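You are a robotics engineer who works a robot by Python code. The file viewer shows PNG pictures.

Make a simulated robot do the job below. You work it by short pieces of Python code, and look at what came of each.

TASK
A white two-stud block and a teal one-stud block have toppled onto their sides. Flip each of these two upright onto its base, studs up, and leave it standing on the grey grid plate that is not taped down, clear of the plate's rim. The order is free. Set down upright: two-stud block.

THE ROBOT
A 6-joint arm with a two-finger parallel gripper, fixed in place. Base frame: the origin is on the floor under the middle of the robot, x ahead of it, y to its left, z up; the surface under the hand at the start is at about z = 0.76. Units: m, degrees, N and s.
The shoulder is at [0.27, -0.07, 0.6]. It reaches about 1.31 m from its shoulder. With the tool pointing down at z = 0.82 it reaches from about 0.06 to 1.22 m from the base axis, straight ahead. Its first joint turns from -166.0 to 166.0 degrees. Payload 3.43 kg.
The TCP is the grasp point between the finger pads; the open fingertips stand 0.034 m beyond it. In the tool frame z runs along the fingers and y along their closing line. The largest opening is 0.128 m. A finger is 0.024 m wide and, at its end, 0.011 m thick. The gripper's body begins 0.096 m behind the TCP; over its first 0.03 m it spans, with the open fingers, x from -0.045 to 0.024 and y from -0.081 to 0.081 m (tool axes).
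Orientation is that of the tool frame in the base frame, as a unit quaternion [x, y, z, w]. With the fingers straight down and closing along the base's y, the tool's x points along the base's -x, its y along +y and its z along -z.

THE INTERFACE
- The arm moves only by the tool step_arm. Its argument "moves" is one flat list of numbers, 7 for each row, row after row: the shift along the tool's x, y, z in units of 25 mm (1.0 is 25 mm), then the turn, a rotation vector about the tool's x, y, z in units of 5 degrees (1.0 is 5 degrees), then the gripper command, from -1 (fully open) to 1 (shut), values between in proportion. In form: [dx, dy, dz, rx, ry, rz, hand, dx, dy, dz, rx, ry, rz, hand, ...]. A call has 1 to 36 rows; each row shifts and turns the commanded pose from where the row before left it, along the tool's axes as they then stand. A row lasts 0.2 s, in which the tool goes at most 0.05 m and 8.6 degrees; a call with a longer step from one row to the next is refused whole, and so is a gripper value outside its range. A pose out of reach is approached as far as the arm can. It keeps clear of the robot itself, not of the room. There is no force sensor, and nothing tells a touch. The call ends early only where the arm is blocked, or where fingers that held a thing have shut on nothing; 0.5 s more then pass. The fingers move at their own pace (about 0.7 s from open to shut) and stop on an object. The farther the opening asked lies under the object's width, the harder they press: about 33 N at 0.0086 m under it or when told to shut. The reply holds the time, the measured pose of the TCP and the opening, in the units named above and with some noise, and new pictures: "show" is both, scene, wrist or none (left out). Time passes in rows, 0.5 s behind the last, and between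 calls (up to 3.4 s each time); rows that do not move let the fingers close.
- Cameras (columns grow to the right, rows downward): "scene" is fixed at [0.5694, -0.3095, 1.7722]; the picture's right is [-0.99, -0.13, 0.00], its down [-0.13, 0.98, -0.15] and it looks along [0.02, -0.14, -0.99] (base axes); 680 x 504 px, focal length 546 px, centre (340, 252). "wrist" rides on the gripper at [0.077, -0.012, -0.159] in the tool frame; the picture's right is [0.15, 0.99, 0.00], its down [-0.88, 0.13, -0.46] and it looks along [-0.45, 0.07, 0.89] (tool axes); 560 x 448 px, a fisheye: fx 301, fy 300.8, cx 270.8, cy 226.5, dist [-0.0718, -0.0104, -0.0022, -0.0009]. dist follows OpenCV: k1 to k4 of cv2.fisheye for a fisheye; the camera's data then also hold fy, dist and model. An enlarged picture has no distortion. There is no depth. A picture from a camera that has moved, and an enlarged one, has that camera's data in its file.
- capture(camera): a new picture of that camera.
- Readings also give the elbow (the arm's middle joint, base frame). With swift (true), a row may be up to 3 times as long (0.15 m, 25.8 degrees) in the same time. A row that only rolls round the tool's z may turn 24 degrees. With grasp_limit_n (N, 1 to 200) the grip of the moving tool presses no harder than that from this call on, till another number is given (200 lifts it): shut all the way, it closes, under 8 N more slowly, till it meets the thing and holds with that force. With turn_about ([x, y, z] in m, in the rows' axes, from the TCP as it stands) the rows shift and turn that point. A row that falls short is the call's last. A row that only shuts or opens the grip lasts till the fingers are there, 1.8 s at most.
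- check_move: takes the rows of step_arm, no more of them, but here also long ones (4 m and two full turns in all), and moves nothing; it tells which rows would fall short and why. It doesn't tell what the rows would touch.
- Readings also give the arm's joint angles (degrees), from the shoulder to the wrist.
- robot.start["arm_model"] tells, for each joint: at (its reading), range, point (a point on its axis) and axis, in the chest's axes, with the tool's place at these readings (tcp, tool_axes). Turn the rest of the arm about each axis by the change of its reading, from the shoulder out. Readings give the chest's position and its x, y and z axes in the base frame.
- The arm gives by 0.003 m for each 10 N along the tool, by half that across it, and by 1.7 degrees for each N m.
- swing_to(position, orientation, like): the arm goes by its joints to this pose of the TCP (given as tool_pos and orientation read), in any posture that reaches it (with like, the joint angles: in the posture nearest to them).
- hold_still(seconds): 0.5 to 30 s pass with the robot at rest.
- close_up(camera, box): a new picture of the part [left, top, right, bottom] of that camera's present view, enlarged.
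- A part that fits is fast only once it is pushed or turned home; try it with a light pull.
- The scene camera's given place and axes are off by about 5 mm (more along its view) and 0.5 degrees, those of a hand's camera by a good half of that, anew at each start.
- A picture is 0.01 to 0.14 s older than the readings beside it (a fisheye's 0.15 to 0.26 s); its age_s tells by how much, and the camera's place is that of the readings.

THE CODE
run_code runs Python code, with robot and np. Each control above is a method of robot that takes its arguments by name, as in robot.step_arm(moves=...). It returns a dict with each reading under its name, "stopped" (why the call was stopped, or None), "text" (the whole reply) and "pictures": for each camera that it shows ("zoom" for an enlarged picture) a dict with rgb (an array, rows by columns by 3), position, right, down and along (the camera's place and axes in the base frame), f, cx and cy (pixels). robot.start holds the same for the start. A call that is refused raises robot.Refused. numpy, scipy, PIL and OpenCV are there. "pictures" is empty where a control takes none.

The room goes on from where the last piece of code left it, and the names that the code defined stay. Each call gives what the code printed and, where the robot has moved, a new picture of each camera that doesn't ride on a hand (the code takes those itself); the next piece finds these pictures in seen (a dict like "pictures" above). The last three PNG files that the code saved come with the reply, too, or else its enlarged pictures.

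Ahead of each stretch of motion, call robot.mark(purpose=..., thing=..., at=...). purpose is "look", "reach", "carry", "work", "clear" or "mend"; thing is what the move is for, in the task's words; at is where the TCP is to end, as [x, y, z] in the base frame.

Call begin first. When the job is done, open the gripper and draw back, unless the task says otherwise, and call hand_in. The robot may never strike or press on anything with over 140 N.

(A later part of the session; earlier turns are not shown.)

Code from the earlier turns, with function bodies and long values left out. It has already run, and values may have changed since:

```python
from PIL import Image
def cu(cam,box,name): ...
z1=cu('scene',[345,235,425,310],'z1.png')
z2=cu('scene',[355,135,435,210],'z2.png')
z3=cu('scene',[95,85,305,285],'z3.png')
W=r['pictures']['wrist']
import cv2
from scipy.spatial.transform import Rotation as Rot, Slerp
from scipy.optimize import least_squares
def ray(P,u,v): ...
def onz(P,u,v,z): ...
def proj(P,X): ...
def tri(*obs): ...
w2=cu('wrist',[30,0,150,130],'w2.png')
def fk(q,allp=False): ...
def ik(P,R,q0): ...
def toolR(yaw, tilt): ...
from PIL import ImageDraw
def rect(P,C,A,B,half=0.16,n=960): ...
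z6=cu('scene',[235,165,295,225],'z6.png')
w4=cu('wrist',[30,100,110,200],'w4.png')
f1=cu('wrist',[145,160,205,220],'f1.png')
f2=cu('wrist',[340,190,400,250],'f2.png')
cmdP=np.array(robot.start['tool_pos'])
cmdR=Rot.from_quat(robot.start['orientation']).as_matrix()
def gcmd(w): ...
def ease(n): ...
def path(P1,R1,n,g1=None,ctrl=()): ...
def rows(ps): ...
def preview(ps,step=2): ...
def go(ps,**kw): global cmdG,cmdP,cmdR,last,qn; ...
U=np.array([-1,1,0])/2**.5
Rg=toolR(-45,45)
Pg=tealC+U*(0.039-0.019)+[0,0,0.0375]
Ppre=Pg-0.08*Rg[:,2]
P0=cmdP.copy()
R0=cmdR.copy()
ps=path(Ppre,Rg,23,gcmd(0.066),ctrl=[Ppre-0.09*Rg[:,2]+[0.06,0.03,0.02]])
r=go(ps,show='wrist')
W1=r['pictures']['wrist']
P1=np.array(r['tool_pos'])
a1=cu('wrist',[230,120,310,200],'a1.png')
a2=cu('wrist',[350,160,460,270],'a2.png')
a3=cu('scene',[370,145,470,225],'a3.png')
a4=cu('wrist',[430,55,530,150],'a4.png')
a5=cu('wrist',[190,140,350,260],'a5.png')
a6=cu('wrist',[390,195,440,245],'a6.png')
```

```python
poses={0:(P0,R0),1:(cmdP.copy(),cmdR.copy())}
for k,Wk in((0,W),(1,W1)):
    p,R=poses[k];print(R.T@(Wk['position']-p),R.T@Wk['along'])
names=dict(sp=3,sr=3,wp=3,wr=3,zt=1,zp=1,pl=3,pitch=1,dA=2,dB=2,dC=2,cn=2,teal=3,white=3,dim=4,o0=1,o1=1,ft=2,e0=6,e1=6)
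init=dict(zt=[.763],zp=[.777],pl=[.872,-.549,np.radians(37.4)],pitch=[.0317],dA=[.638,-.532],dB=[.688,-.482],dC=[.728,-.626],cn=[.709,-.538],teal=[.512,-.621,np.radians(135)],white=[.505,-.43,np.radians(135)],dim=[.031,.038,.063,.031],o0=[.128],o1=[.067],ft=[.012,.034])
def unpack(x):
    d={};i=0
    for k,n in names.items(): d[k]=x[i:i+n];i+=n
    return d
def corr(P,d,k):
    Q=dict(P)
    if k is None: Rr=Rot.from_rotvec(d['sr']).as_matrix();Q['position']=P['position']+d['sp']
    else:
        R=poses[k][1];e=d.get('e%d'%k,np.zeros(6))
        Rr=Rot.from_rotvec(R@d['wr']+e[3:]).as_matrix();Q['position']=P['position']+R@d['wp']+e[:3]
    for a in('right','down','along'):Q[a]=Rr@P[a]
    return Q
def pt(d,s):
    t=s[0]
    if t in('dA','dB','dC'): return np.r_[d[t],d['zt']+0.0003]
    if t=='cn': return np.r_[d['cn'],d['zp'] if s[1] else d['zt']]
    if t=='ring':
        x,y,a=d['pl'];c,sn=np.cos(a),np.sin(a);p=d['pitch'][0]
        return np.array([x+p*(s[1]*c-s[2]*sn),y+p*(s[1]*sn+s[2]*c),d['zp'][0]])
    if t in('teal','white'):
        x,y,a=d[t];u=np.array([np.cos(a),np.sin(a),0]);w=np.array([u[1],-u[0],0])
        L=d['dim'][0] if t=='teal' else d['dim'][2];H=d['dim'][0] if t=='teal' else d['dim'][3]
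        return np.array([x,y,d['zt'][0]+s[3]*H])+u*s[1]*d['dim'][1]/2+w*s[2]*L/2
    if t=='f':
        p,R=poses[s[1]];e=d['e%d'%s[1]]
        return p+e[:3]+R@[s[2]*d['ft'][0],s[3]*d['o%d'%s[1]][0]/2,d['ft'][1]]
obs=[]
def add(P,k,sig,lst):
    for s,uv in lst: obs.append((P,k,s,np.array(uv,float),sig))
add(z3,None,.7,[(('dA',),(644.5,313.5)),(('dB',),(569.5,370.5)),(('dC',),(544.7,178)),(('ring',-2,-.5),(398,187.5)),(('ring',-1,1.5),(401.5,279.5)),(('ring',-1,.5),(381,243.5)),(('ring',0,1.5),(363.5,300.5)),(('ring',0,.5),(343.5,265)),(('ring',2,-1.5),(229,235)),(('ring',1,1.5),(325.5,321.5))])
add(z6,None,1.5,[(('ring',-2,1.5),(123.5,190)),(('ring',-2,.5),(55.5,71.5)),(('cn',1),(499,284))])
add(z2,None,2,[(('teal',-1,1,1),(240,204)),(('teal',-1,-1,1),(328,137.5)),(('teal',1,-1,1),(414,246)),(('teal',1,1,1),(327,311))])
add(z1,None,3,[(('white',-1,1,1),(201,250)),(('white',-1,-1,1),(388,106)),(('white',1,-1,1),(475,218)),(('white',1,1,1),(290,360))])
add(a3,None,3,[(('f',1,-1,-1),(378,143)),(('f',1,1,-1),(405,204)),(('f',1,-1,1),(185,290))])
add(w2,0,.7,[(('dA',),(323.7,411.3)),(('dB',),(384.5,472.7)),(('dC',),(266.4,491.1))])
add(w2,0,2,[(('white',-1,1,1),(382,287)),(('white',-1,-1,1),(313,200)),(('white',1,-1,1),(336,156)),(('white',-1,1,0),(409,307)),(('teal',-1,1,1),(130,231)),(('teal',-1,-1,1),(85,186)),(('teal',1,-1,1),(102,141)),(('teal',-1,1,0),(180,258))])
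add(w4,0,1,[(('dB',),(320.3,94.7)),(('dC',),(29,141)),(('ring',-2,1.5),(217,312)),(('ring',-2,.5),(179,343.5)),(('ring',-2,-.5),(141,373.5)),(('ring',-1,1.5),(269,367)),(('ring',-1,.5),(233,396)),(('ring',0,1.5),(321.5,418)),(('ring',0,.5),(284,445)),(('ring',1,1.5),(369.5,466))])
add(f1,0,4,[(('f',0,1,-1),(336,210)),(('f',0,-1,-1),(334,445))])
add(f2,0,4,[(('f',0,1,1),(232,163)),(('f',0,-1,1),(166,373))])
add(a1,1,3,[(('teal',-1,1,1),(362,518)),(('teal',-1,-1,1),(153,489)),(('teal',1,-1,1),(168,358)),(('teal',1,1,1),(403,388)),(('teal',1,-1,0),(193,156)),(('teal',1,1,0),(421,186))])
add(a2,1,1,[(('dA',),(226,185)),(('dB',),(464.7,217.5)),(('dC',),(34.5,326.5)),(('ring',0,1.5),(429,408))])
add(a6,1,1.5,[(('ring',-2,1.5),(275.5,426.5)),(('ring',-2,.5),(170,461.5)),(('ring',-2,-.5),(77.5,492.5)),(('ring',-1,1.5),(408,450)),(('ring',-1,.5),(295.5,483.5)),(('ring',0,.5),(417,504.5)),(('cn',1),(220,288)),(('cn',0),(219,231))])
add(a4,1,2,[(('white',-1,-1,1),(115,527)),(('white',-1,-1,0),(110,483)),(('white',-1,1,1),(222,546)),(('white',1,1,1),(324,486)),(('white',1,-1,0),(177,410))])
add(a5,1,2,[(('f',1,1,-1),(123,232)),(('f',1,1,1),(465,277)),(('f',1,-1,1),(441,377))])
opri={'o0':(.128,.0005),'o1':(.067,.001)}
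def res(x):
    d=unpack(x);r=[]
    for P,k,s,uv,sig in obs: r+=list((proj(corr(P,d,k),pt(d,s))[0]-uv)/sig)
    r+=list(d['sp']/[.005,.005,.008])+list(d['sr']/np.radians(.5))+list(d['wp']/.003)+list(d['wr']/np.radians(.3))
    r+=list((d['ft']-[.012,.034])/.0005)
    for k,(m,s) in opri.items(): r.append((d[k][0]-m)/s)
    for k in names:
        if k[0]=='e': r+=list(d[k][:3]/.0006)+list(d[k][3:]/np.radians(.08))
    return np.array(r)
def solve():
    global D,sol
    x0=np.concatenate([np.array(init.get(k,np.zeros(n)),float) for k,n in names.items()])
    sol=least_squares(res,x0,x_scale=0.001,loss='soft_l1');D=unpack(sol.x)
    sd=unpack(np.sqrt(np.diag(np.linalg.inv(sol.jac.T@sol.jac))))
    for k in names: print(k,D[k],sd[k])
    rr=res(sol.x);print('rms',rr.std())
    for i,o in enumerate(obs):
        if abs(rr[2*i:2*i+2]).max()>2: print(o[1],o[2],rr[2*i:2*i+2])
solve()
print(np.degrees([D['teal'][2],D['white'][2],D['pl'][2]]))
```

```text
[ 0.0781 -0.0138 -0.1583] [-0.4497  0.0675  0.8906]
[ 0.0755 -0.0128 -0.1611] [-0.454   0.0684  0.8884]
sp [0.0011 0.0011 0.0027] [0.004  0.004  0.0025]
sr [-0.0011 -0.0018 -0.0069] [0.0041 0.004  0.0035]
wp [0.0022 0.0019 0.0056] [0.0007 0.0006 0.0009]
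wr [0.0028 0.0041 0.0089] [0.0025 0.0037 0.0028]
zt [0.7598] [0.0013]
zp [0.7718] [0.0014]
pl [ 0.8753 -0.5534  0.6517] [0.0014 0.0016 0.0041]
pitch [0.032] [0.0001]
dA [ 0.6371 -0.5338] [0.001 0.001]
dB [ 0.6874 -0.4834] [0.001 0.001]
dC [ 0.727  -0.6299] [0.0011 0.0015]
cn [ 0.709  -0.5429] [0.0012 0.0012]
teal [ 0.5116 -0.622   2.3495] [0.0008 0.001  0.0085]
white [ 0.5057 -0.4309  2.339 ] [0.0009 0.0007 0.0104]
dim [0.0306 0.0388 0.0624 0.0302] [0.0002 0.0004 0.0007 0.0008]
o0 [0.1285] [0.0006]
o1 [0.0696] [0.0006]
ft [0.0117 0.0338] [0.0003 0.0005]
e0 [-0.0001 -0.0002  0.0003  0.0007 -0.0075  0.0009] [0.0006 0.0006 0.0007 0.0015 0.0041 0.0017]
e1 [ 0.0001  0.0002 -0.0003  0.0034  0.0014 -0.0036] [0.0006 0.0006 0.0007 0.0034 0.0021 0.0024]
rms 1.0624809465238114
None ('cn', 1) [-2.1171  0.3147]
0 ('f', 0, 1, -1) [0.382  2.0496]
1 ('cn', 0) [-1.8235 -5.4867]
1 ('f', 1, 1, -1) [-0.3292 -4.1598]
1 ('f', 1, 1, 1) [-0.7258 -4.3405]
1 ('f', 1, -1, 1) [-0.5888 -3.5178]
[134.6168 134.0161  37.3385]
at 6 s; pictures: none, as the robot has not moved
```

```python
Mp=np.array([0.077,-0.012,-0.159]);MR=R0.T@np.c_[W['right'],W['down'],W['along']]
MR=Rot.from_matrix(MR).as_matrix()
Rm1=Rot.from_quat(r['orientation']).as_matrix()
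print(Rm1.T@(W1['position']-P1),Rm1.T@np.c_[W1['right'],W1['down'],W1['along']],MR)
reads={0:(P0,R0),1:(P1,Rm1)}
def tpose(d,k):
    p,R=poses[k];e=d['e%d'%k]
    return p+d['c']+e[:3],Rot.from_rotvec(e[3:]).as_matrix()@R
def corr(P,d,k):
    Q=dict(P)
    if k is None:
        Rr=Rot.from_rotvec(d['sr']).as_matrix();Q['position']=P['position']+d['sp']
        for a in('right','down','along'):Q[a]=Rr@P[a]
    else:
        p,R=(np.zeros(3),np.eye(3)) if k=='tool' else tpose(d,k)
        Q['position']=p+R@(Mp+d['wp']);M=R@Rot.from_rotvec(d['wr']).as_matrix()@MR
        Q['right'],Q['down'],Q['along']=M.T
    return Q
pt_old=pt
def pt(d,s):
    if s[0]=='f':
        p,R=tpose(d,s[1]);return p+R@[s[2]*d['ft'][0],s[3]*d['o%d'%s[1]][0]/2,d['ft'][1]]
    if s[0] in('dA','dB','dC'): return np.r_[d[s[0]],d['zt']+d['dh']]
    return pt_old(d,s)
names['c']=3;names['dh']=1
opri={'o0':(.129,.001),'o1':(.068,.0015)}
res_old=res
def res(x):
    d=unpack(x);r=list(res_old(x))
    for k,(p,R) in reads.items():
        pp,RR=tpose(d,k);r+=list((pp-p)/.001)
    r.append(d['dh'][0]/.0007)
    return np.array(r)
solve()
print(np.degrees([D['teal'][2],D['white'][2],D['pl'][2]]))
```

```text
[ 0.0767 -0.0124 -0.1593] [[ 0.1486 -0.8792 -0.4527]
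 [ 0.989   0.1312  0.0698]
 [-0.002  -0.4579  0.8889]] [[ 0.1475 -0.8809 -0.4497]
 [ 0.9891  0.1311  0.0675]
 [-0.0005 -0.4548  0.8906]]
sp [0.0001 0.     0.0039] [0.0039 0.0039 0.0025]
sr [ 0.0001 -0.0009 -0.002 ] [0.004  0.0038 0.0027]
wp [ 0.0017 -0.0004  0.0055] [0.0006 0.0005 0.0008]
wr [-0.0002  0.0025  0.0067] [0.0021 0.0024 0.0019]
zt [0.7604] [0.0013]
zp [0.7713] [0.0014]
pl [ 0.8747 -0.5522  0.6567] [0.0012 0.0013 0.0035]
pitch [0.032] [0.0001]
dA [ 0.6364 -0.534 ] [0.001 0.001]
dB [ 0.6865 -0.4833] [0.001 0.001]
dC [ 0.7267 -0.6295] [0.0011 0.0013]
cn [ 0.7082 -0.5426] [0.0012 0.0011]
teal [ 0.5109 -0.6223  2.3556] [0.001  0.001  0.0085]
white [ 0.5041 -0.4317  2.3414] [0.001  0.0009 0.0095]
dim [0.0303 0.0389 0.0626 0.0293] [0.0003 0.0004 0.0007 0.0008]
o0 [0.1289] [0.0005]
o1 [0.0693] [0.0005]
ft [0.0117 0.0339] [0.0002 0.0005]
e0 [ 0.0001  0.     -0.0003  0.0001  0.0008  0.0004] [0.0006 0.0005 0.0006 0.0013 0.0015 0.0012]
e1 [-0.0001 -0.      0.0003 -0.0005 -0.0004 -0.0003] [0.0006 0.0005 0.0006 0.0014 0.0013 0.0013]
c [-0.0003 -0.0001  0.0011] [0.0009 0.0008 0.0012]
dh [-0.0009] [0.0005]
rms 0.5670253375477976
None ('white', -1, 1, 1) [ 0.7378 -2.3023]
1 ('cn', 0) [-1.4616 -2.0353]
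[134.9682 134.1544  37.6243]
at 6 s; pictures: none, as the robot has not moved
```

```python
C0=D['c'].copy();zt=0.7600
tealC=np.r_[D['teal'][:2],zt]
Pg=tealC+U*(0.039-0.0193)+[0,0,0.0375]
robot.mark(purpose='reach',thing='teal one-stud block',at=Pg.tolist())
ps=path(Pg-C0,Rg,7)
ps+=[(ps[-1][0],ps[-1][1],1.0)]
r=go(ps,show='wrist',grasp_limit_n=18)
poses[2]=(cmdP.copy(),cmdR.copy());rd2=(np.array(r['tool_pos']),Rot.from_quat(r['orientation']).as_matrix())
b1=cu('wrist',[215,170,325,310],'b1.png')
b2=cu('scene',[360,140,450,215],'b2.png')
```

```text
t: 9.7
tool_pos: [0.4958, -0.6082, 0.7987]
orientation: [0.352, 0.854, -0.148, 0.352]
gripper_width: 0.031
joint angles: [76.3, -7.0, 0.0, 125.7, 47.9, 29.5, -67.3]
elbow: [0.2639, -0.0445, 1.1736]
joints allow a turn about the tool's z of: [240.0, -100.0]
chest position: [0.2715, -0.0007, 0.5973]
chest axes: [[1.0, 0.0, -0.0012], [0.0, 1.0, 0.0014], [0.0012, -0.0014, 1.0]]
stopped None err [-0.0015  0.      0.0023] [-0.1445  0.2592  0.0811]
{'position': array([ 0.3709, -0.4981,  0.8567]), 'right': array([ 0.6262,  0.7723, -0.1065]), 'down': array([ 0.3093, -0.1208,  0.9433]), 'along': array([ 0.7157, -0.6236, -0.3145]), 'f': 1156.1, 'cx': 283.1, 'cy': 223.6, 'age_s': 0.183} (560, 560, 3)
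{'position': array([ 0.5694, -0.3095,  1.7722]), 'right': array([-0.9913, -0.1314,  0.    ]), 'down': array([-0.13  ,  0.9808, -0.1453]), 'along': array([ 0.0191, -0.144 , -0.9894]), 'f': 3666.3, 'cx': -96.8, 'cy': 752.6, 'age_s': 0.036} (504, 680, 3)
at 10 s; pictures: scene, b1.png, b2.png
```

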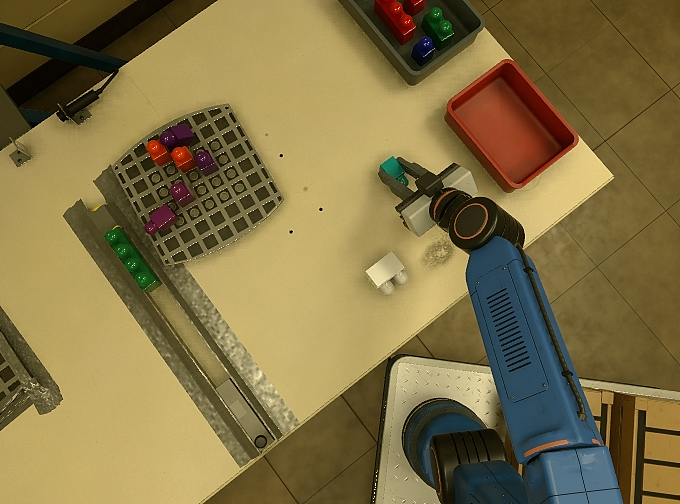

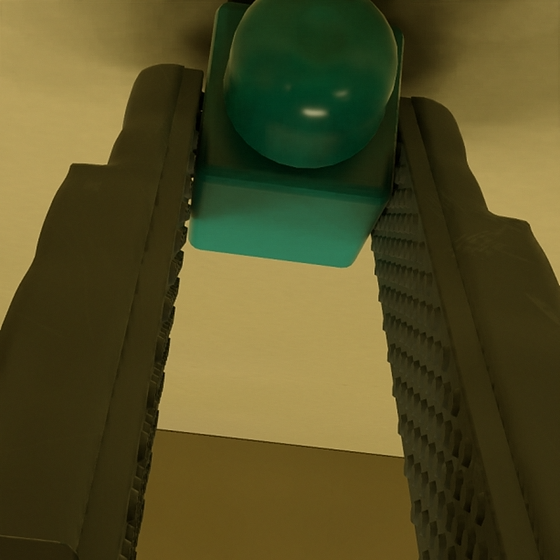

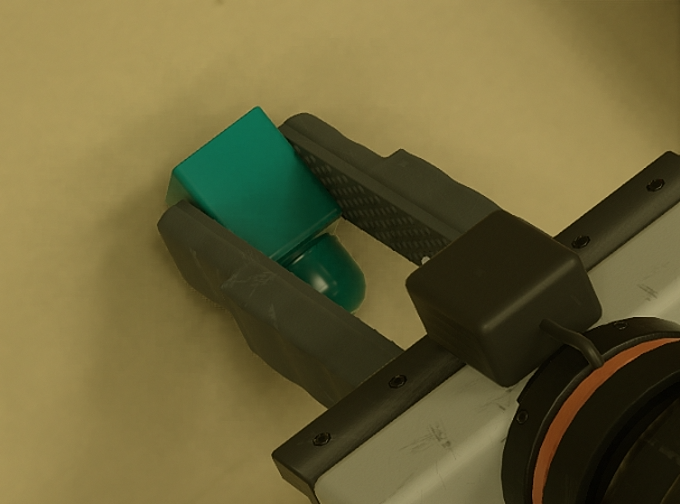

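```python
Bn=np.c_[U,[U[1],-U[0],0],[0,0,1]]   # u, w, n
Bt=Rg.T@Bn
def inhand(P,lst,L,Hh=0.0303,Hu=0.0386):
    Q=corr(P,D,'tool')
    def f(x):
        M=Rot.from_rotvec([0,x[3],0]).as_matrix()@Bt
        X=[x[:3]+M@[(s[0]+1)/2*Hu,s[1]*L/2,(s[2]-.5)*Hh] for s,_ in lst]
        return (proj(Q,np.array(X))-np.array([uv for _,uv in lst])).ravel()
    s=least_squares(f,[0.012,0,0.043,0],x_scale=.001)
    print('base centre in tool',s.x[:3],'as u,w,n',Bt.T@s.x[:3],'pitch',np.degrees(s.x[3]),'res',s.fun.round(1));return s.x
print('planned',Rg.T@(tealC-U*0.0193+[0,0,.01515]-Pg))
ih=inhand(b1,[((-1,1,1),(351,269)),((-1,-1,1),(187,247)),((1,-1,1),(195,168)),((1,1,1),(391,193)),((1,-1,0),(215,3)),((1,1,0),(406,29))],0.0303)
al=D['pl'][2];A=np.array([np.cos(al),np.sin(al),0]);B=np.cross([0,0,1],A);zp=0.7712;PC=np.r_[D['pl'][:2],zp]
Rp=toolR(np.degrees(al)-180,-45)
tealT=PC-0.008*A+0.076*B
Pp=tealT+[0,0,0.039]-A*0.0223
print(Rp@Bt,Pp)
def lowest(ps):
    pts={'tip':[[x,y,.034] for x in(-.012,.012) for y in(-.045,.045)],'body':[[x,y,-.096] for x in(-.045,.024) for y in(-.081,.081)],'cam':[[.1,y,-.14] for y in(-.04,.02)]}
    for i,(p,R,g) in enumerate(ps):
        if i%2==0: print(i,{k:round(min((p+R@v)[2] for v in vs),3) for k,vs in pts.items()},(p+R@[0,-.081,-.11]).round(3),(p-.25*R[:,2]).round(3))
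Pa=Pp+[0,0,0.02]-C0
ps=path(Pa,Rp,24,ctrl=[cmdP+[0,0,0.11],Pa+[0,0,0.09]-0.03*A])
preview(ps);lowest(ps)
```

```text
planned [-0.0118 -0.      0.0434]
base centre in tool [-0.0137  0.      0.0467] as u,w,n [-0.0427  0.     -0.0233] pitch -2.0335274532125203 res [-0.6  0.4  2.2  2.4  1.2  2.1 -1.5  2.   3.7 -3.  -4.9 -3.7]
[[-0.      0.6105 -0.792 ]
 [-0.     -0.792  -0.6105]
 [ 1.      0.     -0.    ]] [ 0.8043 -0.5105  0.8102]
max step 0.02759434304246486 7.401540857446427
0 [ 0.497 -0.608  0.798] [ 0.5  -0.5  -0.71] [ 76.  -7.   0. 126.  48.  29. -67.]
2 [ 0.498 -0.608  0.808] [ 0.48 -0.48 -0.74] [ 76.  -7.   0. 124.  41.  32. -56.]
4 [ 0.506 -0.606  0.827] [ 0.45 -0.43 -0.79] [ 74.  -7.   0. 119.  31.  37. -38.]
6 [ 0.528 -0.6    0.851] [ 0.4  -0.34 -0.85] [ 71.  -5.   0. 113.  22.  46. -17.]
8 [ 0.567 -0.588  0.872] [ 0.37 -0.22 -0.9 ] [ 66.  -2.   0. 106.  18.  56.   3.]
10 [ 0.616 -0.574  0.885] [ 0.36 -0.09 -0.93] [ 62.   1.   0. 100.  18.  65.  20.]
12 [ 0.668 -0.558  0.889] [ 0.37  0.04 -0.93] [59.  5.  0. 95. 21. 71. 35.]
14 [ 0.719 -0.542  0.884] [ 0.4   0.17 -0.9 ] [56.  9.  0. 92. 26. 76. 49.]
16 [ 0.763 -0.528  0.871] [ 0.45  0.29 -0.85] [54. 12.  0. 90. 33. 78. 60.]
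18 [ 0.79  -0.518  0.854] [ 0.5   0.37 -0.79] [54. 15.  0. 91. 39. 78. 68.]
20 [ 0.801 -0.513  0.839] [ 0.54  0.41 -0.74] [54. 16.  0. 93. 44. 77. 72.]
22 [ 0.804 -0.511  0.83 ] [ 0.56  0.43 -0.71] [54. 16.  0. 94. 46. 77. 74.]
23 [ 0.805 -0.51   0.829] [ 0.56  0.43 -0.71] [54. 16.  0. 94. 46. 77. 74.]
every row is in reach
0 {'tip': np.float64(0.765), 'body': np.float64(0.849), 'cam': np.float64(0.827)} [ 0.385 -0.61   0.875] [ 0.373 -0.484  0.975]
2 {'tip': np.float64(0.773), 'body': np.float64(0.859), 'cam': np.float64(0.842)} [ 0.386 -0.61   0.885] [ 0.379 -0.489  0.992]
4 {'tip': np.float64(0.788), 'body': np.float64(0.878), 'cam': np.float64(0.872)} [ 0.392 -0.607  0.904] [ 0.394 -0.498  1.024]
6 {'tip': np.float64(0.806), 'body': np.float64(0.903), 'cam': np.float64(0.913)} [ 0.413 -0.599  0.926] [ 0.427 -0.514  1.063]
8 {'tip': np.float64(0.824), 'body': np.float64(0.926), 'cam': np.float64(0.956)} [ 0.452 -0.585  0.946] [ 0.474 -0.532  1.097]
10 {'tip': np.float64(0.836), 'body': np.float64(0.942), 'cam': np.float64(0.99)} [ 0.501 -0.568  0.958] [ 0.526 -0.551  1.117]
12 {'tip': np.float64(0.84), 'body': np.float64(0.944), 'cam': np.float64(1.015)} [ 0.554 -0.549  0.962] [ 0.576 -0.569  1.121]
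14 {'tip': np.float64(0.836), 'body': np.float64(0.932), 'cam': np.float64(1.028)} [ 0.605 -0.531  0.958] [ 0.62  -0.586  1.109]
16 {'tip': np.float64(0.826), 'body': np.float64(0.913), 'cam': np.float64(1.029)} [ 0.649 -0.514  0.946] [ 0.651 -0.6    1.083]
18 {'tip': np.float64(0.814), 'body': np.float64(0.892), 'cam': np.float64(1.019)} [ 0.677 -0.502  0.93 ] [ 0.665 -0.61   1.05 ]
20 {'tip': np.float64(0.803), 'body': np.float64(0.875), 'cam': np.float64(1.007)} [ 0.689 -0.496  0.916] [ 0.667 -0.616  1.023]
22 {'tip': np.float64(0.797), 'body': np.float64(0.866), 'cam': np.float64(1.0)} [ 0.693 -0.494  0.908] [ 0.665 -0.618  1.008]
at 10 s; pictures: scene
```

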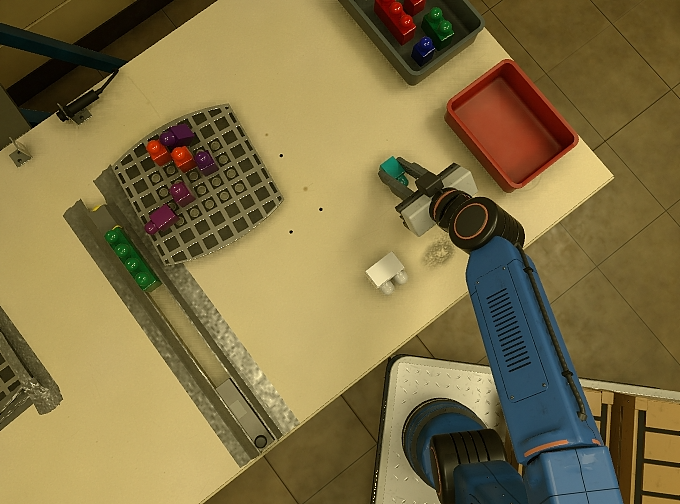

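```python
robot.mark(purpose='carry',thing='teal one-stud block',at=Pp.tolist())
r=go(ps,show='wrist')
poses[3]=(cmdP.copy(),cmdR.copy());rd3=(np.array(r['tool_pos']),Rot.from_quat(r['orientation']).as_matrix())
c1=cu('wrist',[215,170,325,310],'c1.png')
c2=cu('wrist',[170,90,400,320],'c2.png')
c3=cu('scene',[180,170,280,250],'c3.png')
```

```text
t: 14.9
tool_pos: [0.8029, -0.5103, 0.8315]
orientation: [0.874, 0.299, 0.362, -0.125]
gripper_width: 0.031
joint angles: [54.5, 15.8, 0.0, 94.5, 46.4, 77.2, 73.9]
elbow: [0.3855, -0.2332, 1.1394]
joints allow a turn about the tool's z of: [90.0, -240.0]
chest position: [0.2706, -0.0022, 0.5983]
chest axes: [[1.0, 0.0, -0.0016], [0.0, 1.0, 0.0022], [0.0016, -0.0022, 1.0]]
stopped None err [-0.0018  0.      0.0024] [0.1145 0.0415 0.1959]
{'position': array([ 0.7489, -0.5378,  0.9968]), 'right': array([ 0.6863, -0.7199,  0.1038]), 'down': array([-0.6683, -0.6805, -0.3003]), 'along': array([ 0.2868,  0.1367, -0.9482]), 'f': 1156.1, 'cx': 283.1, 'cy': 223.6, 'age_s': 0.199} (560, 560, 3)
{'position': array([ 0.7489, -0.5378,  0.9968]), 'right': array([ 0.6863, -0.7199,  0.1038]), 'down': array([-0.6683, -0.6805, -0.3003]), 'along': array([ 0.2868,  0.1367, -0.9482]), 'f': 618.6, 'cx': 239.9, 'cy': 339.8, 'age_s': 0.199} (560, 560, 3)
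{'position': array([ 0.5694, -0.3095,  1.7722]), 'right': array([-0.9913, -0.1314,  0.    ]), 'down': array([-0.13  ,  0.9808, -0.1453]), 'along': array([ 0.0191, -0.144 , -0.9894]), 'f': 3437.2, 'cx': 1033.0, 'cy': 516.6, 'age_s': 0.019} (504, 680, 3)
at 15 s; pictures: scene, c1.png, c2.png, c3.png
```

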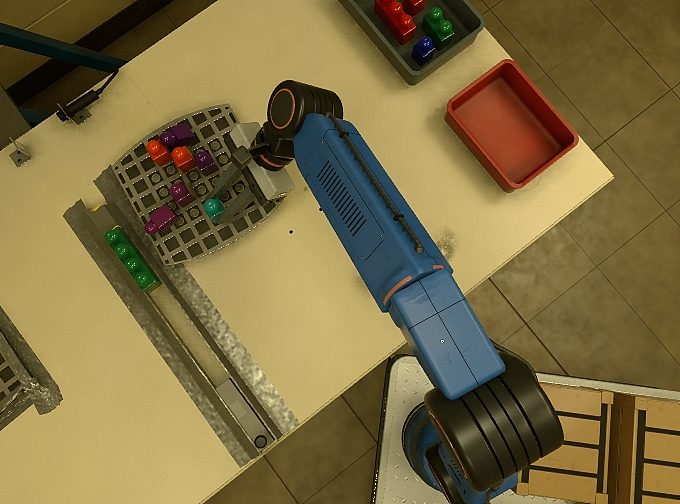

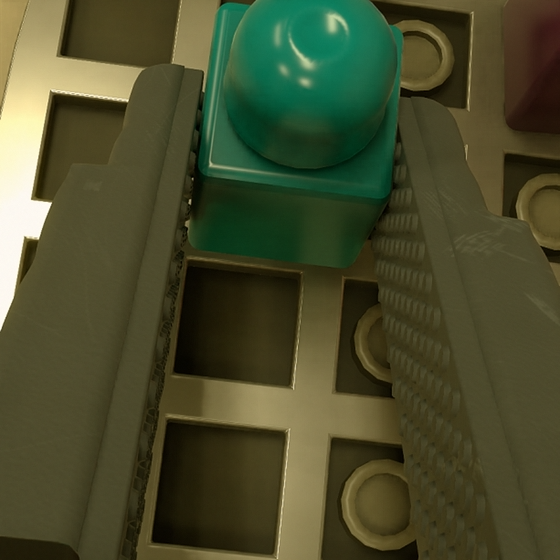

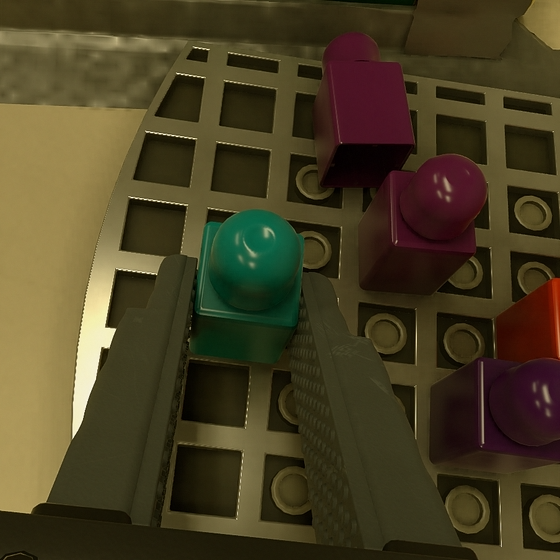

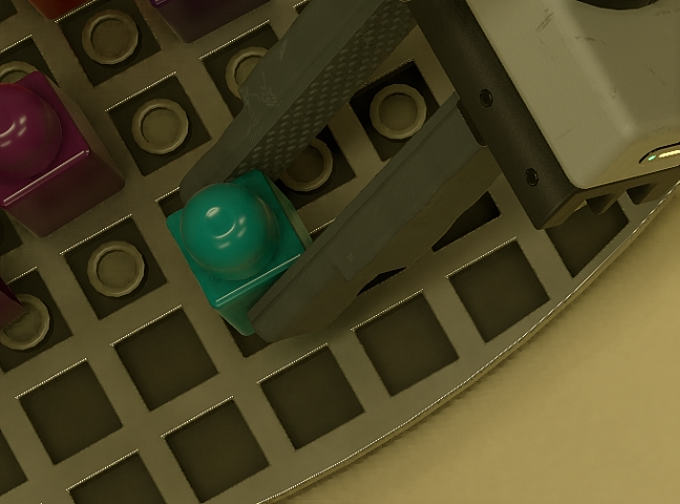

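```python
names['e2']=6;names['e3']=6;reads[2]=rd2;reads[3]=rd3
add(c2,3,1,[(('ring',2,1.5),(314,181)),(('ring',0,.5),(384.5,334)),(('ring',0,-.5),(463,343)),(('ring',-2,1.5),(294,489)),(('ring',-2,-.5),(467,510.5)),(('ring',2,-1.5),(533,213))])
add(c3,None,1.5,[(('ring',0,.5),(160.5,127)),(('ring',1,1.5),(116,269)),(('ring',-2,1.5),(397.5,111)),(('ring',0,-.5),(110,36.5))])
solve()
Qs=corr(c3,D,None);Qw=corr(c1,D,3)
for a,b in [((165,218),(406,29)),((215,309),(217,3)),((262,168),(392,198))]:
    X,e=tri((Qs,*a),(Qw,*b));print(X,e,'gap',X[2]-D['dim'][1]-D['zp'][0],(X-PC)@np.c_[A,B])
p2,R2=tpose(D,2);base=np.r_[D['teal'][:2],D['zt']+.01515]-U*D['dim'][1]/2
p3,R3=tpose(D,3);print('gap by grasp',(p3+R3@R2.T@(base-p2))[2]-D['zp'])
```

```text
sp [ 0.0001 -0.0004  0.0047] [0.0038 0.0038 0.0022]
sr [ 0.0009  0.     -0.0007] [0.0039 0.0036 0.002 ]
wp [ 0.0016 -0.0007  0.0053] [0.0006 0.0004 0.0007]
wr [-0.0014  0.0032  0.0059] [0.0015 0.002  0.0017]
zt [0.7611] [0.0009]
zp [0.7721] [0.001]
pl [ 0.8741 -0.5512  0.6583] [0.0009 0.0007 0.0024]
pitch [0.032] [0.0001]
dA [ 0.6359 -0.5335] [0.0008 0.0007]
dB [ 0.6859 -0.4827] [0.0008 0.0006]
dC [ 0.7262 -0.6287] [0.0009 0.0007]
cn [ 0.7077 -0.5419] [0.001  0.0006]
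teal [ 0.5105 -0.622   2.3575] [0.0008 0.0008 0.0083]
white [ 0.5034 -0.4314  2.3431] [0.0008 0.0007 0.0093]
dim [0.0303 0.0389 0.0626 0.0294] [0.0003 0.0004 0.0007 0.0008]
o0 [0.129] [0.0005]
o1 [0.0694] [0.0005]
ft [0.0117 0.0338] [0.0002 0.0005]
e0 [ 0.0002  0.0001 -0.0004  0.0001  0.001   0.0004] [0.0006 0.0005 0.0007 0.0013 0.0016 0.0012]
e1 [ 0.0002  0.      0.0001 -0.0006 -0.0006 -0.0002] [0.0005 0.0005 0.0005 0.0014 0.0013 0.0012]
c [-0.001  -0.      0.0019] [0.0007 0.0006 0.0007]
dh [-0.0009] [0.0005]
e2 [-0.0001  0.      0.0001  0.     -0.     -0.    ] [0.0006 0.0005 0.0006 0.0014 0.0014 0.0014]
e3 [-0.0003 -0.0001  0.0002 -0.     -0.0001 -0.0001] [0.0005 0.0005 0.0005 0.0014 0.0014 0.0013]
rms 0.564107953529916
None ('cn', 1) [-2.01    0.2058]
None ('white', -1, 1, 1) [ 0.7356 -2.2683]
1 ('cn', 0) [-1.5021 -2.1498]
3 ('ring', -2, 1.5) [-0.5765  2.073 ]
[ 0.8421 -0.4996  0.8295] [0.0005285939741955081, 0.0005285939741954695] gap 0.018534431668629336 [0.0062 0.0615]
[ 0.8235 -0.4754  0.8295] [0.00020919448287407395, 0.00020919448287397873] gap 0.018522925087619657 [0.0063 0.0921]
[ 0.8174 -0.5173  0.8312] [0.0011152467457858518, 0.0011152467457857735] gap 0.02028240972186779 [-0.0241  0.0626]
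gap by grasp [0.0198]
at 15 s; pictures: none, as the robot has not moved
```

```python
r=go(path(cmdP-[0,0,0.020],Rp,5))
d1=cu('wrist',[215,170,325,310],'d1.png')
d3=cu('scene',[180,170,280,250],'d3.png')
```

```text
t: 16.2
tool_pos: [0.8034, -0.5105, 0.8108]
orientation: [0.874, 0.298, 0.363, -0.124]
gripper_width: 0.031
joint angles: [54.4, 16.3, 0.0, 96.0, 46.9, 75.7, 72.3]
elbow: [0.3914, -0.2359, 1.1359]
joints allow a turn about the tool's z of: [100.0, -240.0]
chest position: [0.2706, -0.0022, 0.5983]
chest axes: [[1.0, 0.0, -0.0015], [0.0, 1.0, 0.0022], [0.0015, -0.0022, 1.0]]
stopped None err [-0.0013 -0.0002  0.0017] [ 0.0899 -0.0787  0.04  ]
{'position': array([ 0.7488, -0.5372,  0.979 ]), 'right': array([ 0.6856, -0.7205,  0.1042]), 'down': array([-0.6688, -0.6798, -0.301 ]), 'along': array([ 0.2877,  0.1367, -0.9479]), 'f': 1156.1, 'cx': 283.1, 'cy': 223.6, 'age_s': 0.195} (560, 560, 3)
{'position': array([ 0.5694, -0.3095,  1.7722]), 'right': array([-0.9913, -0.1314,  0.    ]), 'down': array([-0.13  ,  0.9808, -0.1453]), 'along': array([ 0.0191, -0.144 , -0.9894]), 'f': 3437.2, 'cx': 1033.0, 'cy': 516.6, 'age_s': 0.049} (504, 680, 3)
at 16 s; pictures: scene, d1.png, d3.png
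```

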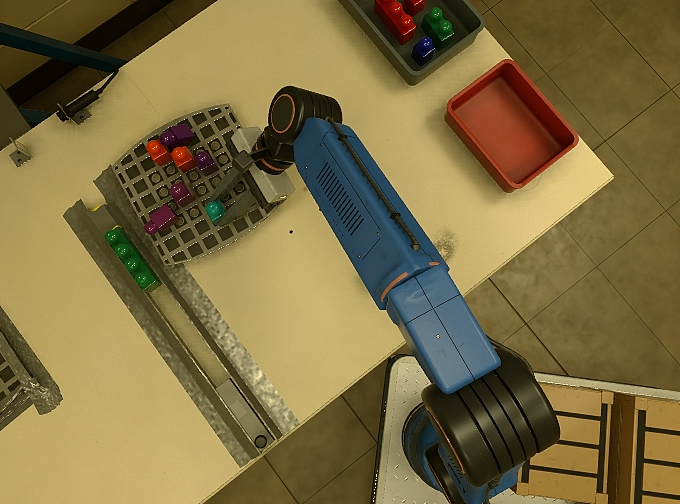

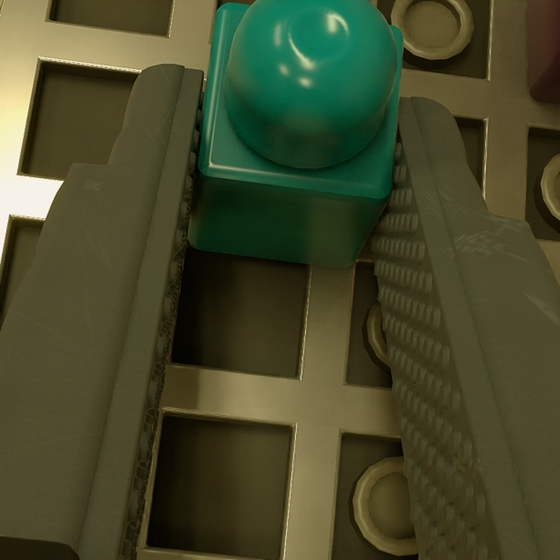

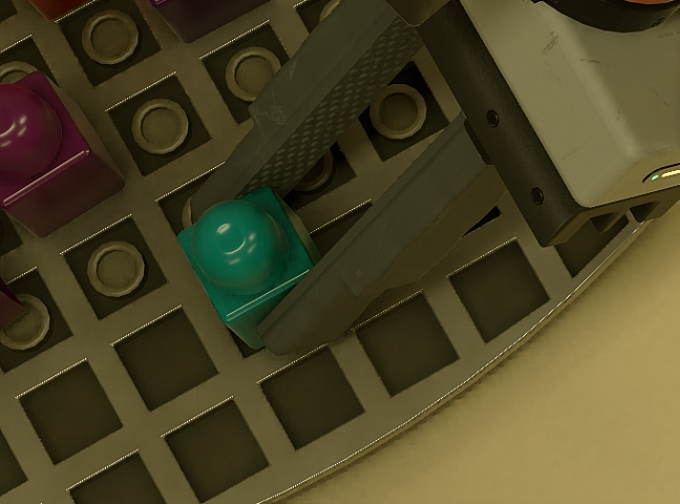

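```python
poses[4]=(cmdP.copy(),cmdR.copy());D['e4']=D['e3']
Qs=corr(d3,D,None);Qw=corr(d1,D,4)
for a,b in [((176,236),(406,29)),((225,325),(217,2)),((270,186),(392,198))]:
    X,e=tri((Qs,*a),(Qw,*b));print(X,e,'gap',X[2]-D['dim'][1]-D['zp'][0],(X-PC)@np.c_[A,B])
print('ring',tri((Qs,116,269),(Qw,432,23)),proj(Qw,pt(D,('ring',1,1.5))))
def gray(P,b): return cv2.cvtColor(P['rgb'][b[1]:b[3],b[0]:b[2]],cv2.COLOR_RGB2GRAY).astype(np.float32)
print('block shift in hand',cv2.phaseCorrelate(gray(c1,(215,20,390,200)),gray(d1,(215,20,390,200))))
print('plate shift',cv2.phaseCorrelate(gray(c3,(20,360,400,480)),gray(d3,(20,360,400,480))))
```

```text
[ 0.8443 -0.4992  0.8062] [5.508003844189808e-05, 5.508003844204271e-05] gap -0.004743113469996785 [0.0082 0.0605]
[ 0.8251 -0.4748  0.8076] [0.0004411388423893271, 0.00044113884238960733] gap -0.0033206743800987537 [0.0079 0.0916]
[ 0.8197 -0.5172  0.8074] [0.0003294612514520575, 0.0003294612514521291] gap -0.003592397852964724 [-0.0222  0.0612]
ring (array([ 0.8713, -0.4943,  0.7661]), [0.0005073700140424129, 0.0005073700140423745]) [[434.7393  10.4331]]
block shift in hand ((0.08562116114164553, 0.038061893988412976), 0.9626495828746278)
plate shift ((0.011853153675389194, -0.0119013511708701), 1.0010954011645583)
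at 16 s; pictures: none, as the robot has not moved
```

```python
d1b=cu('wrist',[215,170,325,310],'d1b.png')
print(cv2.phaseCorrelate(gray(d1,(170,330,380,560)),gray(d1b,(170,330,380,560))))
d2=cu('wrist',[170,90,400,320],'d2.png')
def overlay(P,Q,name,sc=2):
    im=Image.fromarray(P['rgb']).resize((P['rgb'].shape[1]*sc,P['rgb'].shape[0]*sc),Image.BICUBIC);d=ImageDraw.Draw(im)
    for i in range(-3,4):
        for j in np.arange(-2.5,3):
            h=0.365
            uv=proj(Q,np.array([pt(D,('ring',i+a,j+b)) for a,b in[(-h,-h),(h,-h),(h,h),(-h,h),(0,0)]]))*sc
            for u,v in uv: d.ellipse([u-2,v-2,u+2,v+2],fill='red')
    im.save(name)
overlay(d2,corr(d2,D,4),'o4.png');overlay(c2,corr(c2,D,3),'o3.png')
```

```text
{'position': array([ 0.7488, -0.5372,  0.979 ]), 'right': array([ 0.6856, -0.7205,  0.1042]), 'down': array([-0.6688, -0.6798, -0.301 ]), 'along': array([ 0.2877,  0.1367, -0.9479]), 'f': 1156.1, 'cx': 283.1, 'cy': 223.6, 'age_s': 0.195} (560, 560, 3)
((0.004471729402553137, 0.008380102394156097), 0.9966342617700129)
{'position': array([ 0.7488, -0.5372,  0.979 ]), 'right': array([ 0.6856, -0.7205,  0.1042]), 'down': array([-0.6688, -0.6798, -0.301 ]), 'along': array([ 0.2877,  0.1367, -0.9479]), 'f': 618.6, 'cx': 239.9, 'cy': 339.8, 'age_s': 0.195} (560, 560, 3)
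at 16 s; pictures: d2.png, o4.png, o3.png
```

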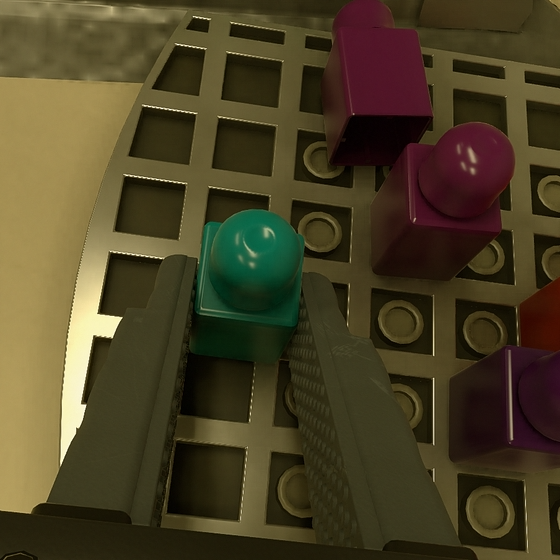

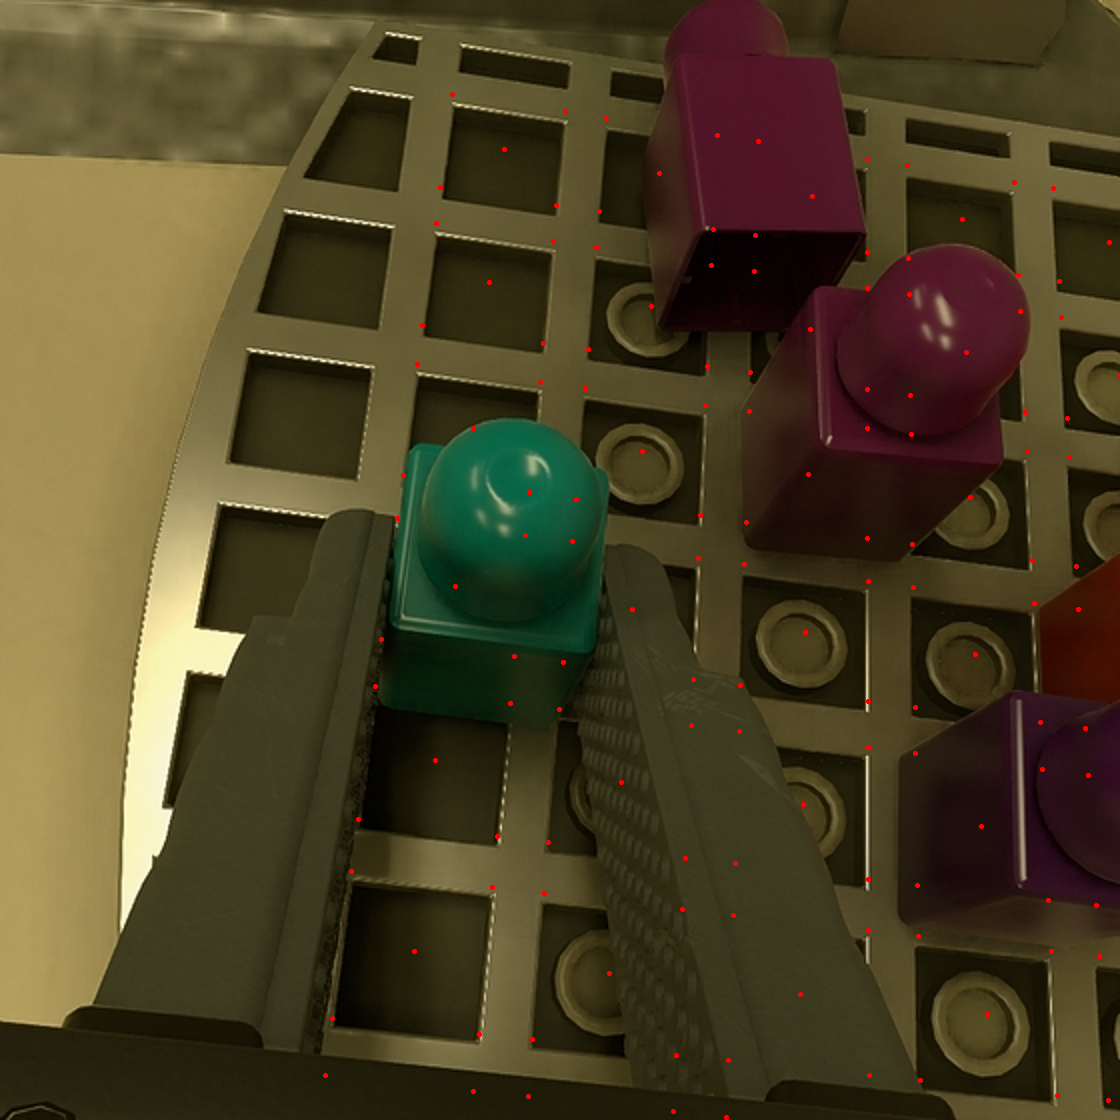

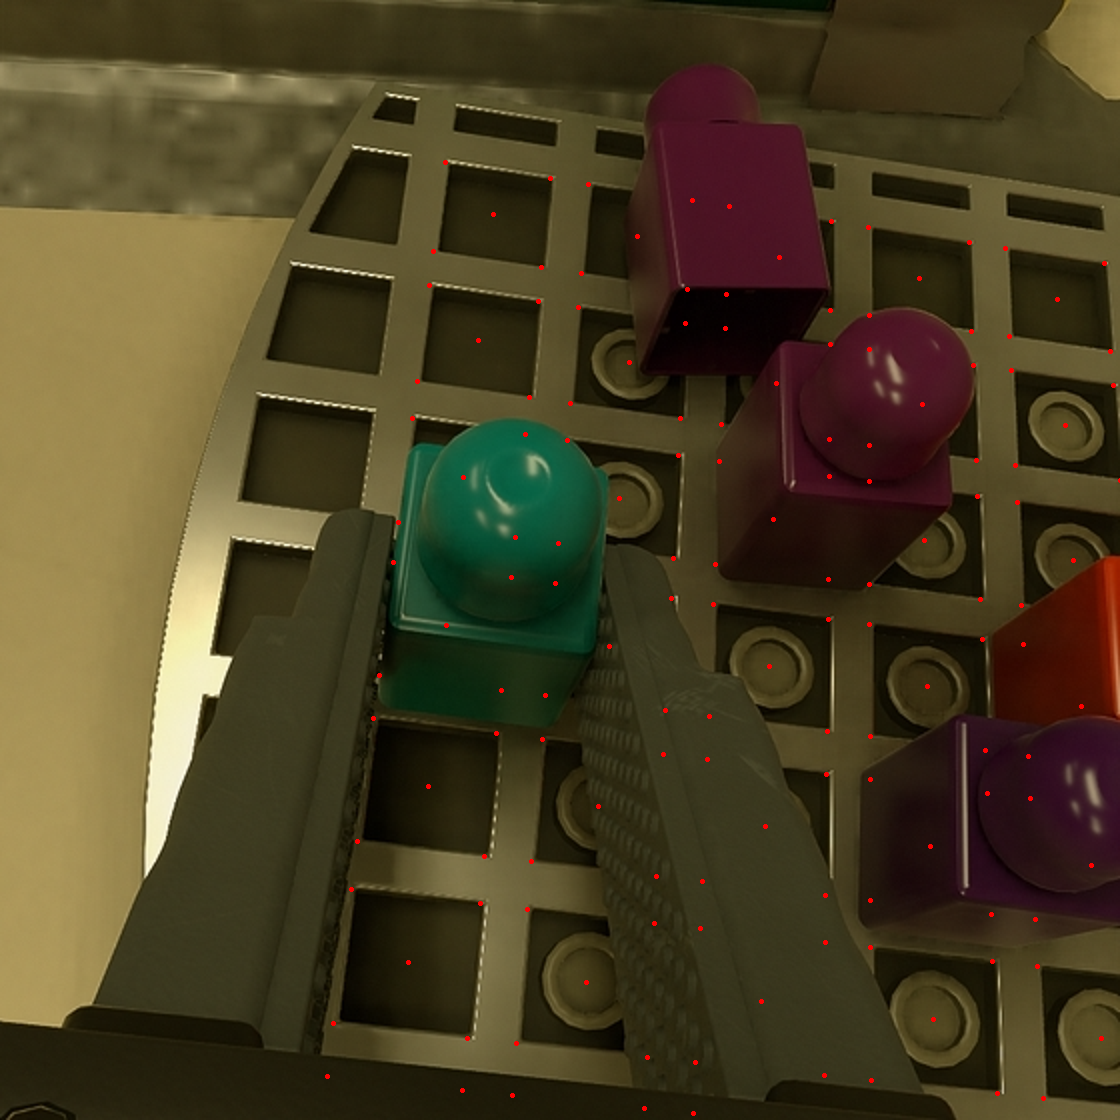

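```python
r=robot.hold_still(seconds=0.5);print(r['t'],np.array(r['tool_pos'])-cmdP)
e1=cu('wrist',[215,170,325,310],'e1.png')
e3=cu('scene',[180,170,280,250],'e3.png')
e2=robot.close_up(camera='wrist',box=[170,90,400,320])['pictures']['zoom']
overlay(e2,corr(e2,D,4),'o4.png')
print('block shift in hand',cv2.phaseCorrelate(gray(c1,(215,20,390,200)),gray(e1,(215,20,390,200))))
print('scene block shift',cv2.phaseCorrelate(gray(d3,(185,200,300,320)),gray(e3,(185,200,300,320))))
```

```text
16.7 [-0.0013 -0.0002  0.0017]
{'position': array([ 0.749 , -0.5372,  0.979 ]), 'right': array([ 0.6859, -0.7202,  0.1039]), 'down': array([-0.6687, -0.6801, -0.3005]), 'along': array([ 0.287 ,  0.1367, -0.9481]), 'f': 1156.1, 'cx': 283.1, 'cy': 223.6, 'age_s': 0.17} (560, 560, 3)
{'position': array([ 0.5694, -0.3095,  1.7722]), 'right': array([-0.9913, -0.1314,  0.    ]), 'down': array([-0.13  ,  0.9808, -0.1453]), 'along': array([ 0.0191, -0.144 , -0.9894]), 'f': 3437.2, 'cx': 1033.0, 'cy': 516.6, 'age_s': 0.023} (504, 680, 3)
block shift in hand ((0.12076430170893104, 0.03889188320715675), 0.9670482450650062)
scene block shift ((-0.04853812269482205, 0.014212872953265787), 0.9947927302122116)
at 17 s; pictures: scene, e1.png, e3.png, o4.png
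```

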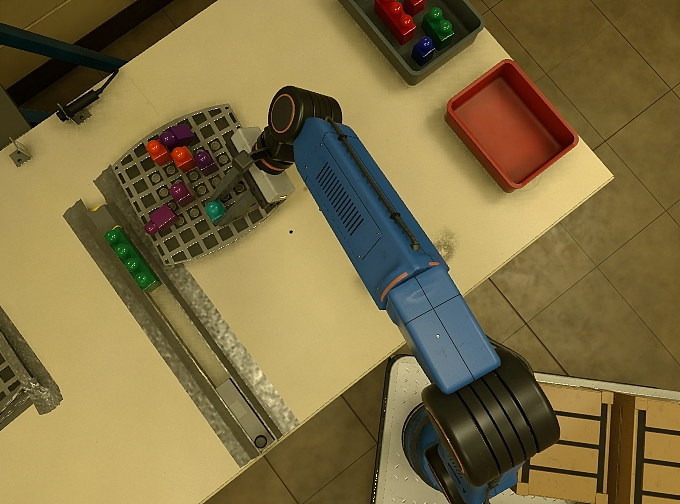

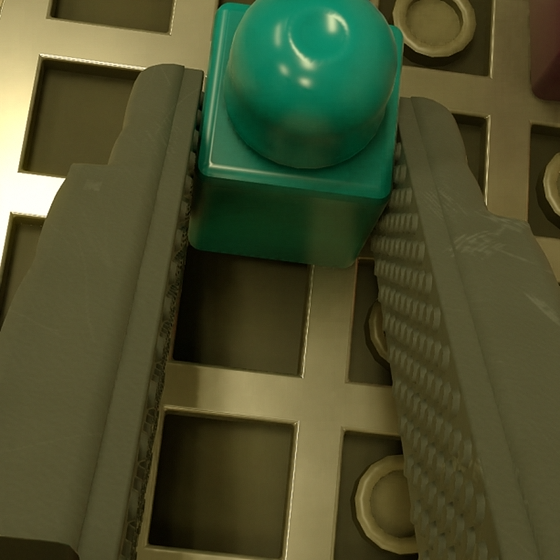

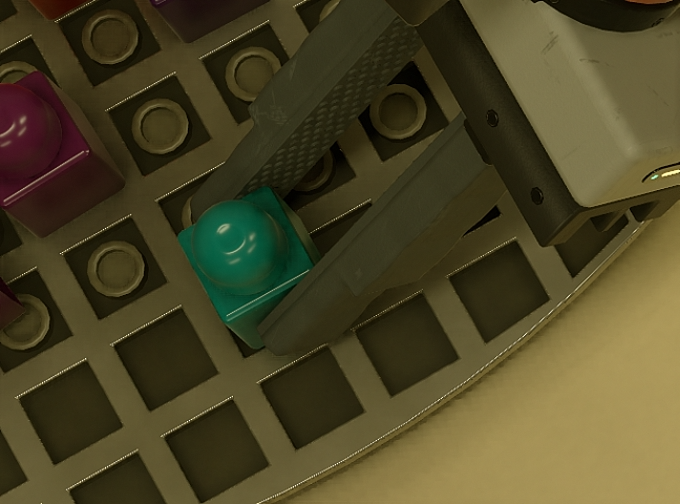

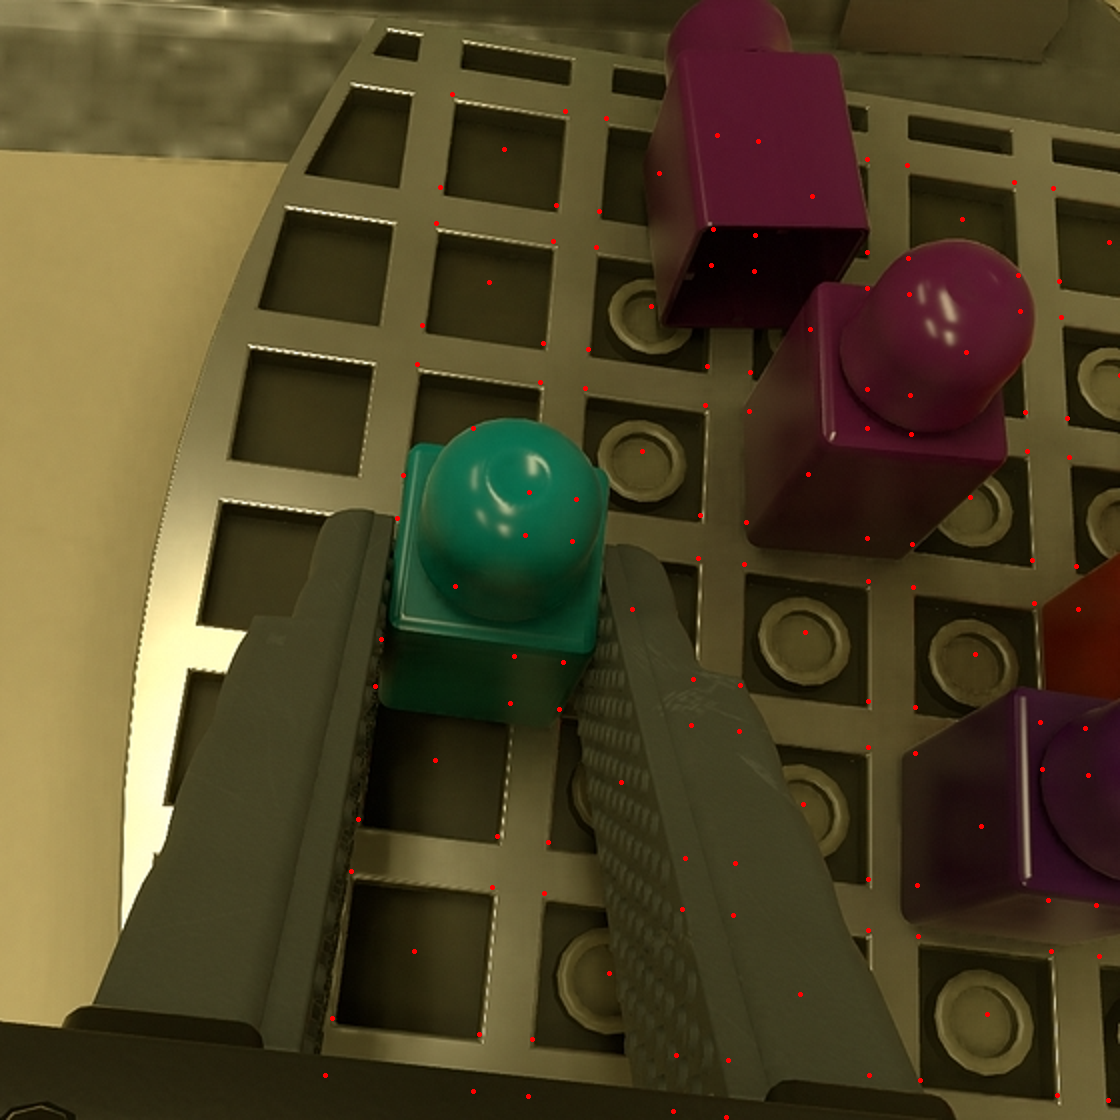

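```python
names['e4']=6;reads[4]=(np.array(r['tool_pos']),None)
add(e2,4,.7,[(s,((u-.5)/2,(v-.5)/2)) for s,(u,v) in[(('ring',1,1.5),(640.5,461)),(('ring',0,.5),(804,641)),(('ring',0,-.5),(973,663)),(('ring',-2,-.5),(984,1022)),(('ring',2,1.5),(650,316)),(('ring',-2,1.5),(606,980)),(('ring',3,2.5),(506.5,155))]])
import io,contextlib
with contextlib.redirect_stdout(io.StringIO()): solve()
print({k:D[k] for k in('zt','zp','c','e2','e3','e4','white','dim')})
Qs=corr(e3,D,None);Qw=corr(e1,D,4)
for a,b in [((176,236),(406,29)),((225,325),(217,2)),((270,186),(392,198))]:
    X,e=tri((Qs,*a),(Qw,*b));print(X,e,'gap',X[2]-D['dim'][1]-D['zp'][0],(X-PC)@np.c_[A,B])
# the same measure on the magenta block that stands on the plate
Q2=corr(e2,D,4)
X,e=tri((Qs,94,153),(Q2,414,221));print('magenta',X,e,X[2]-D['dim'][1]-D['zp'][0])
```

```text
{'zt': array([0.7608]), 'zp': array([0.7716]), 'c': array([-0.001 , -0.0001,  0.0018]), 'e2': array([-0.0001,  0.    ,  0.0001, -0.    , -0.    ,  0.    ]), 'e3': array([-0.0007, -0.0003, -0.0001, -0.    ,  0.0002, -0.0004]), 'e4': array([ 0.0004,  0.0002,  0.0006, -0.0002, -0.0003,  0.0008]), 'white': array([ 0.5032, -0.4314,  2.3427]), 'dim': array([0.0303, 0.0389, 0.0626, 0.0294])}
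[ 0.8436 -0.499   0.8086] [0.0004117097107492687, 0.000411709710749247] gap -0.0018890321805277166 [0.0078 0.0611]
[ 0.8248 -0.4748  0.8092] [1.8592140249359186e-06, 1.8592140250528024e-06] gap -0.0012065336939600657 [0.0077 0.0918]
[ 0.8191 -0.5169  0.8101] [0.0007633811016749991, 0.0007633811016747712] gap -0.00038807933071338674 [-0.0226  0.0619]
magenta [ 0.8701 -0.5196  0.812 ] [0.0005541380703344308, 0.0005541380703343668] 0.0015827376545449745
at 17 s; pictures: none, as the robot has not moved
```

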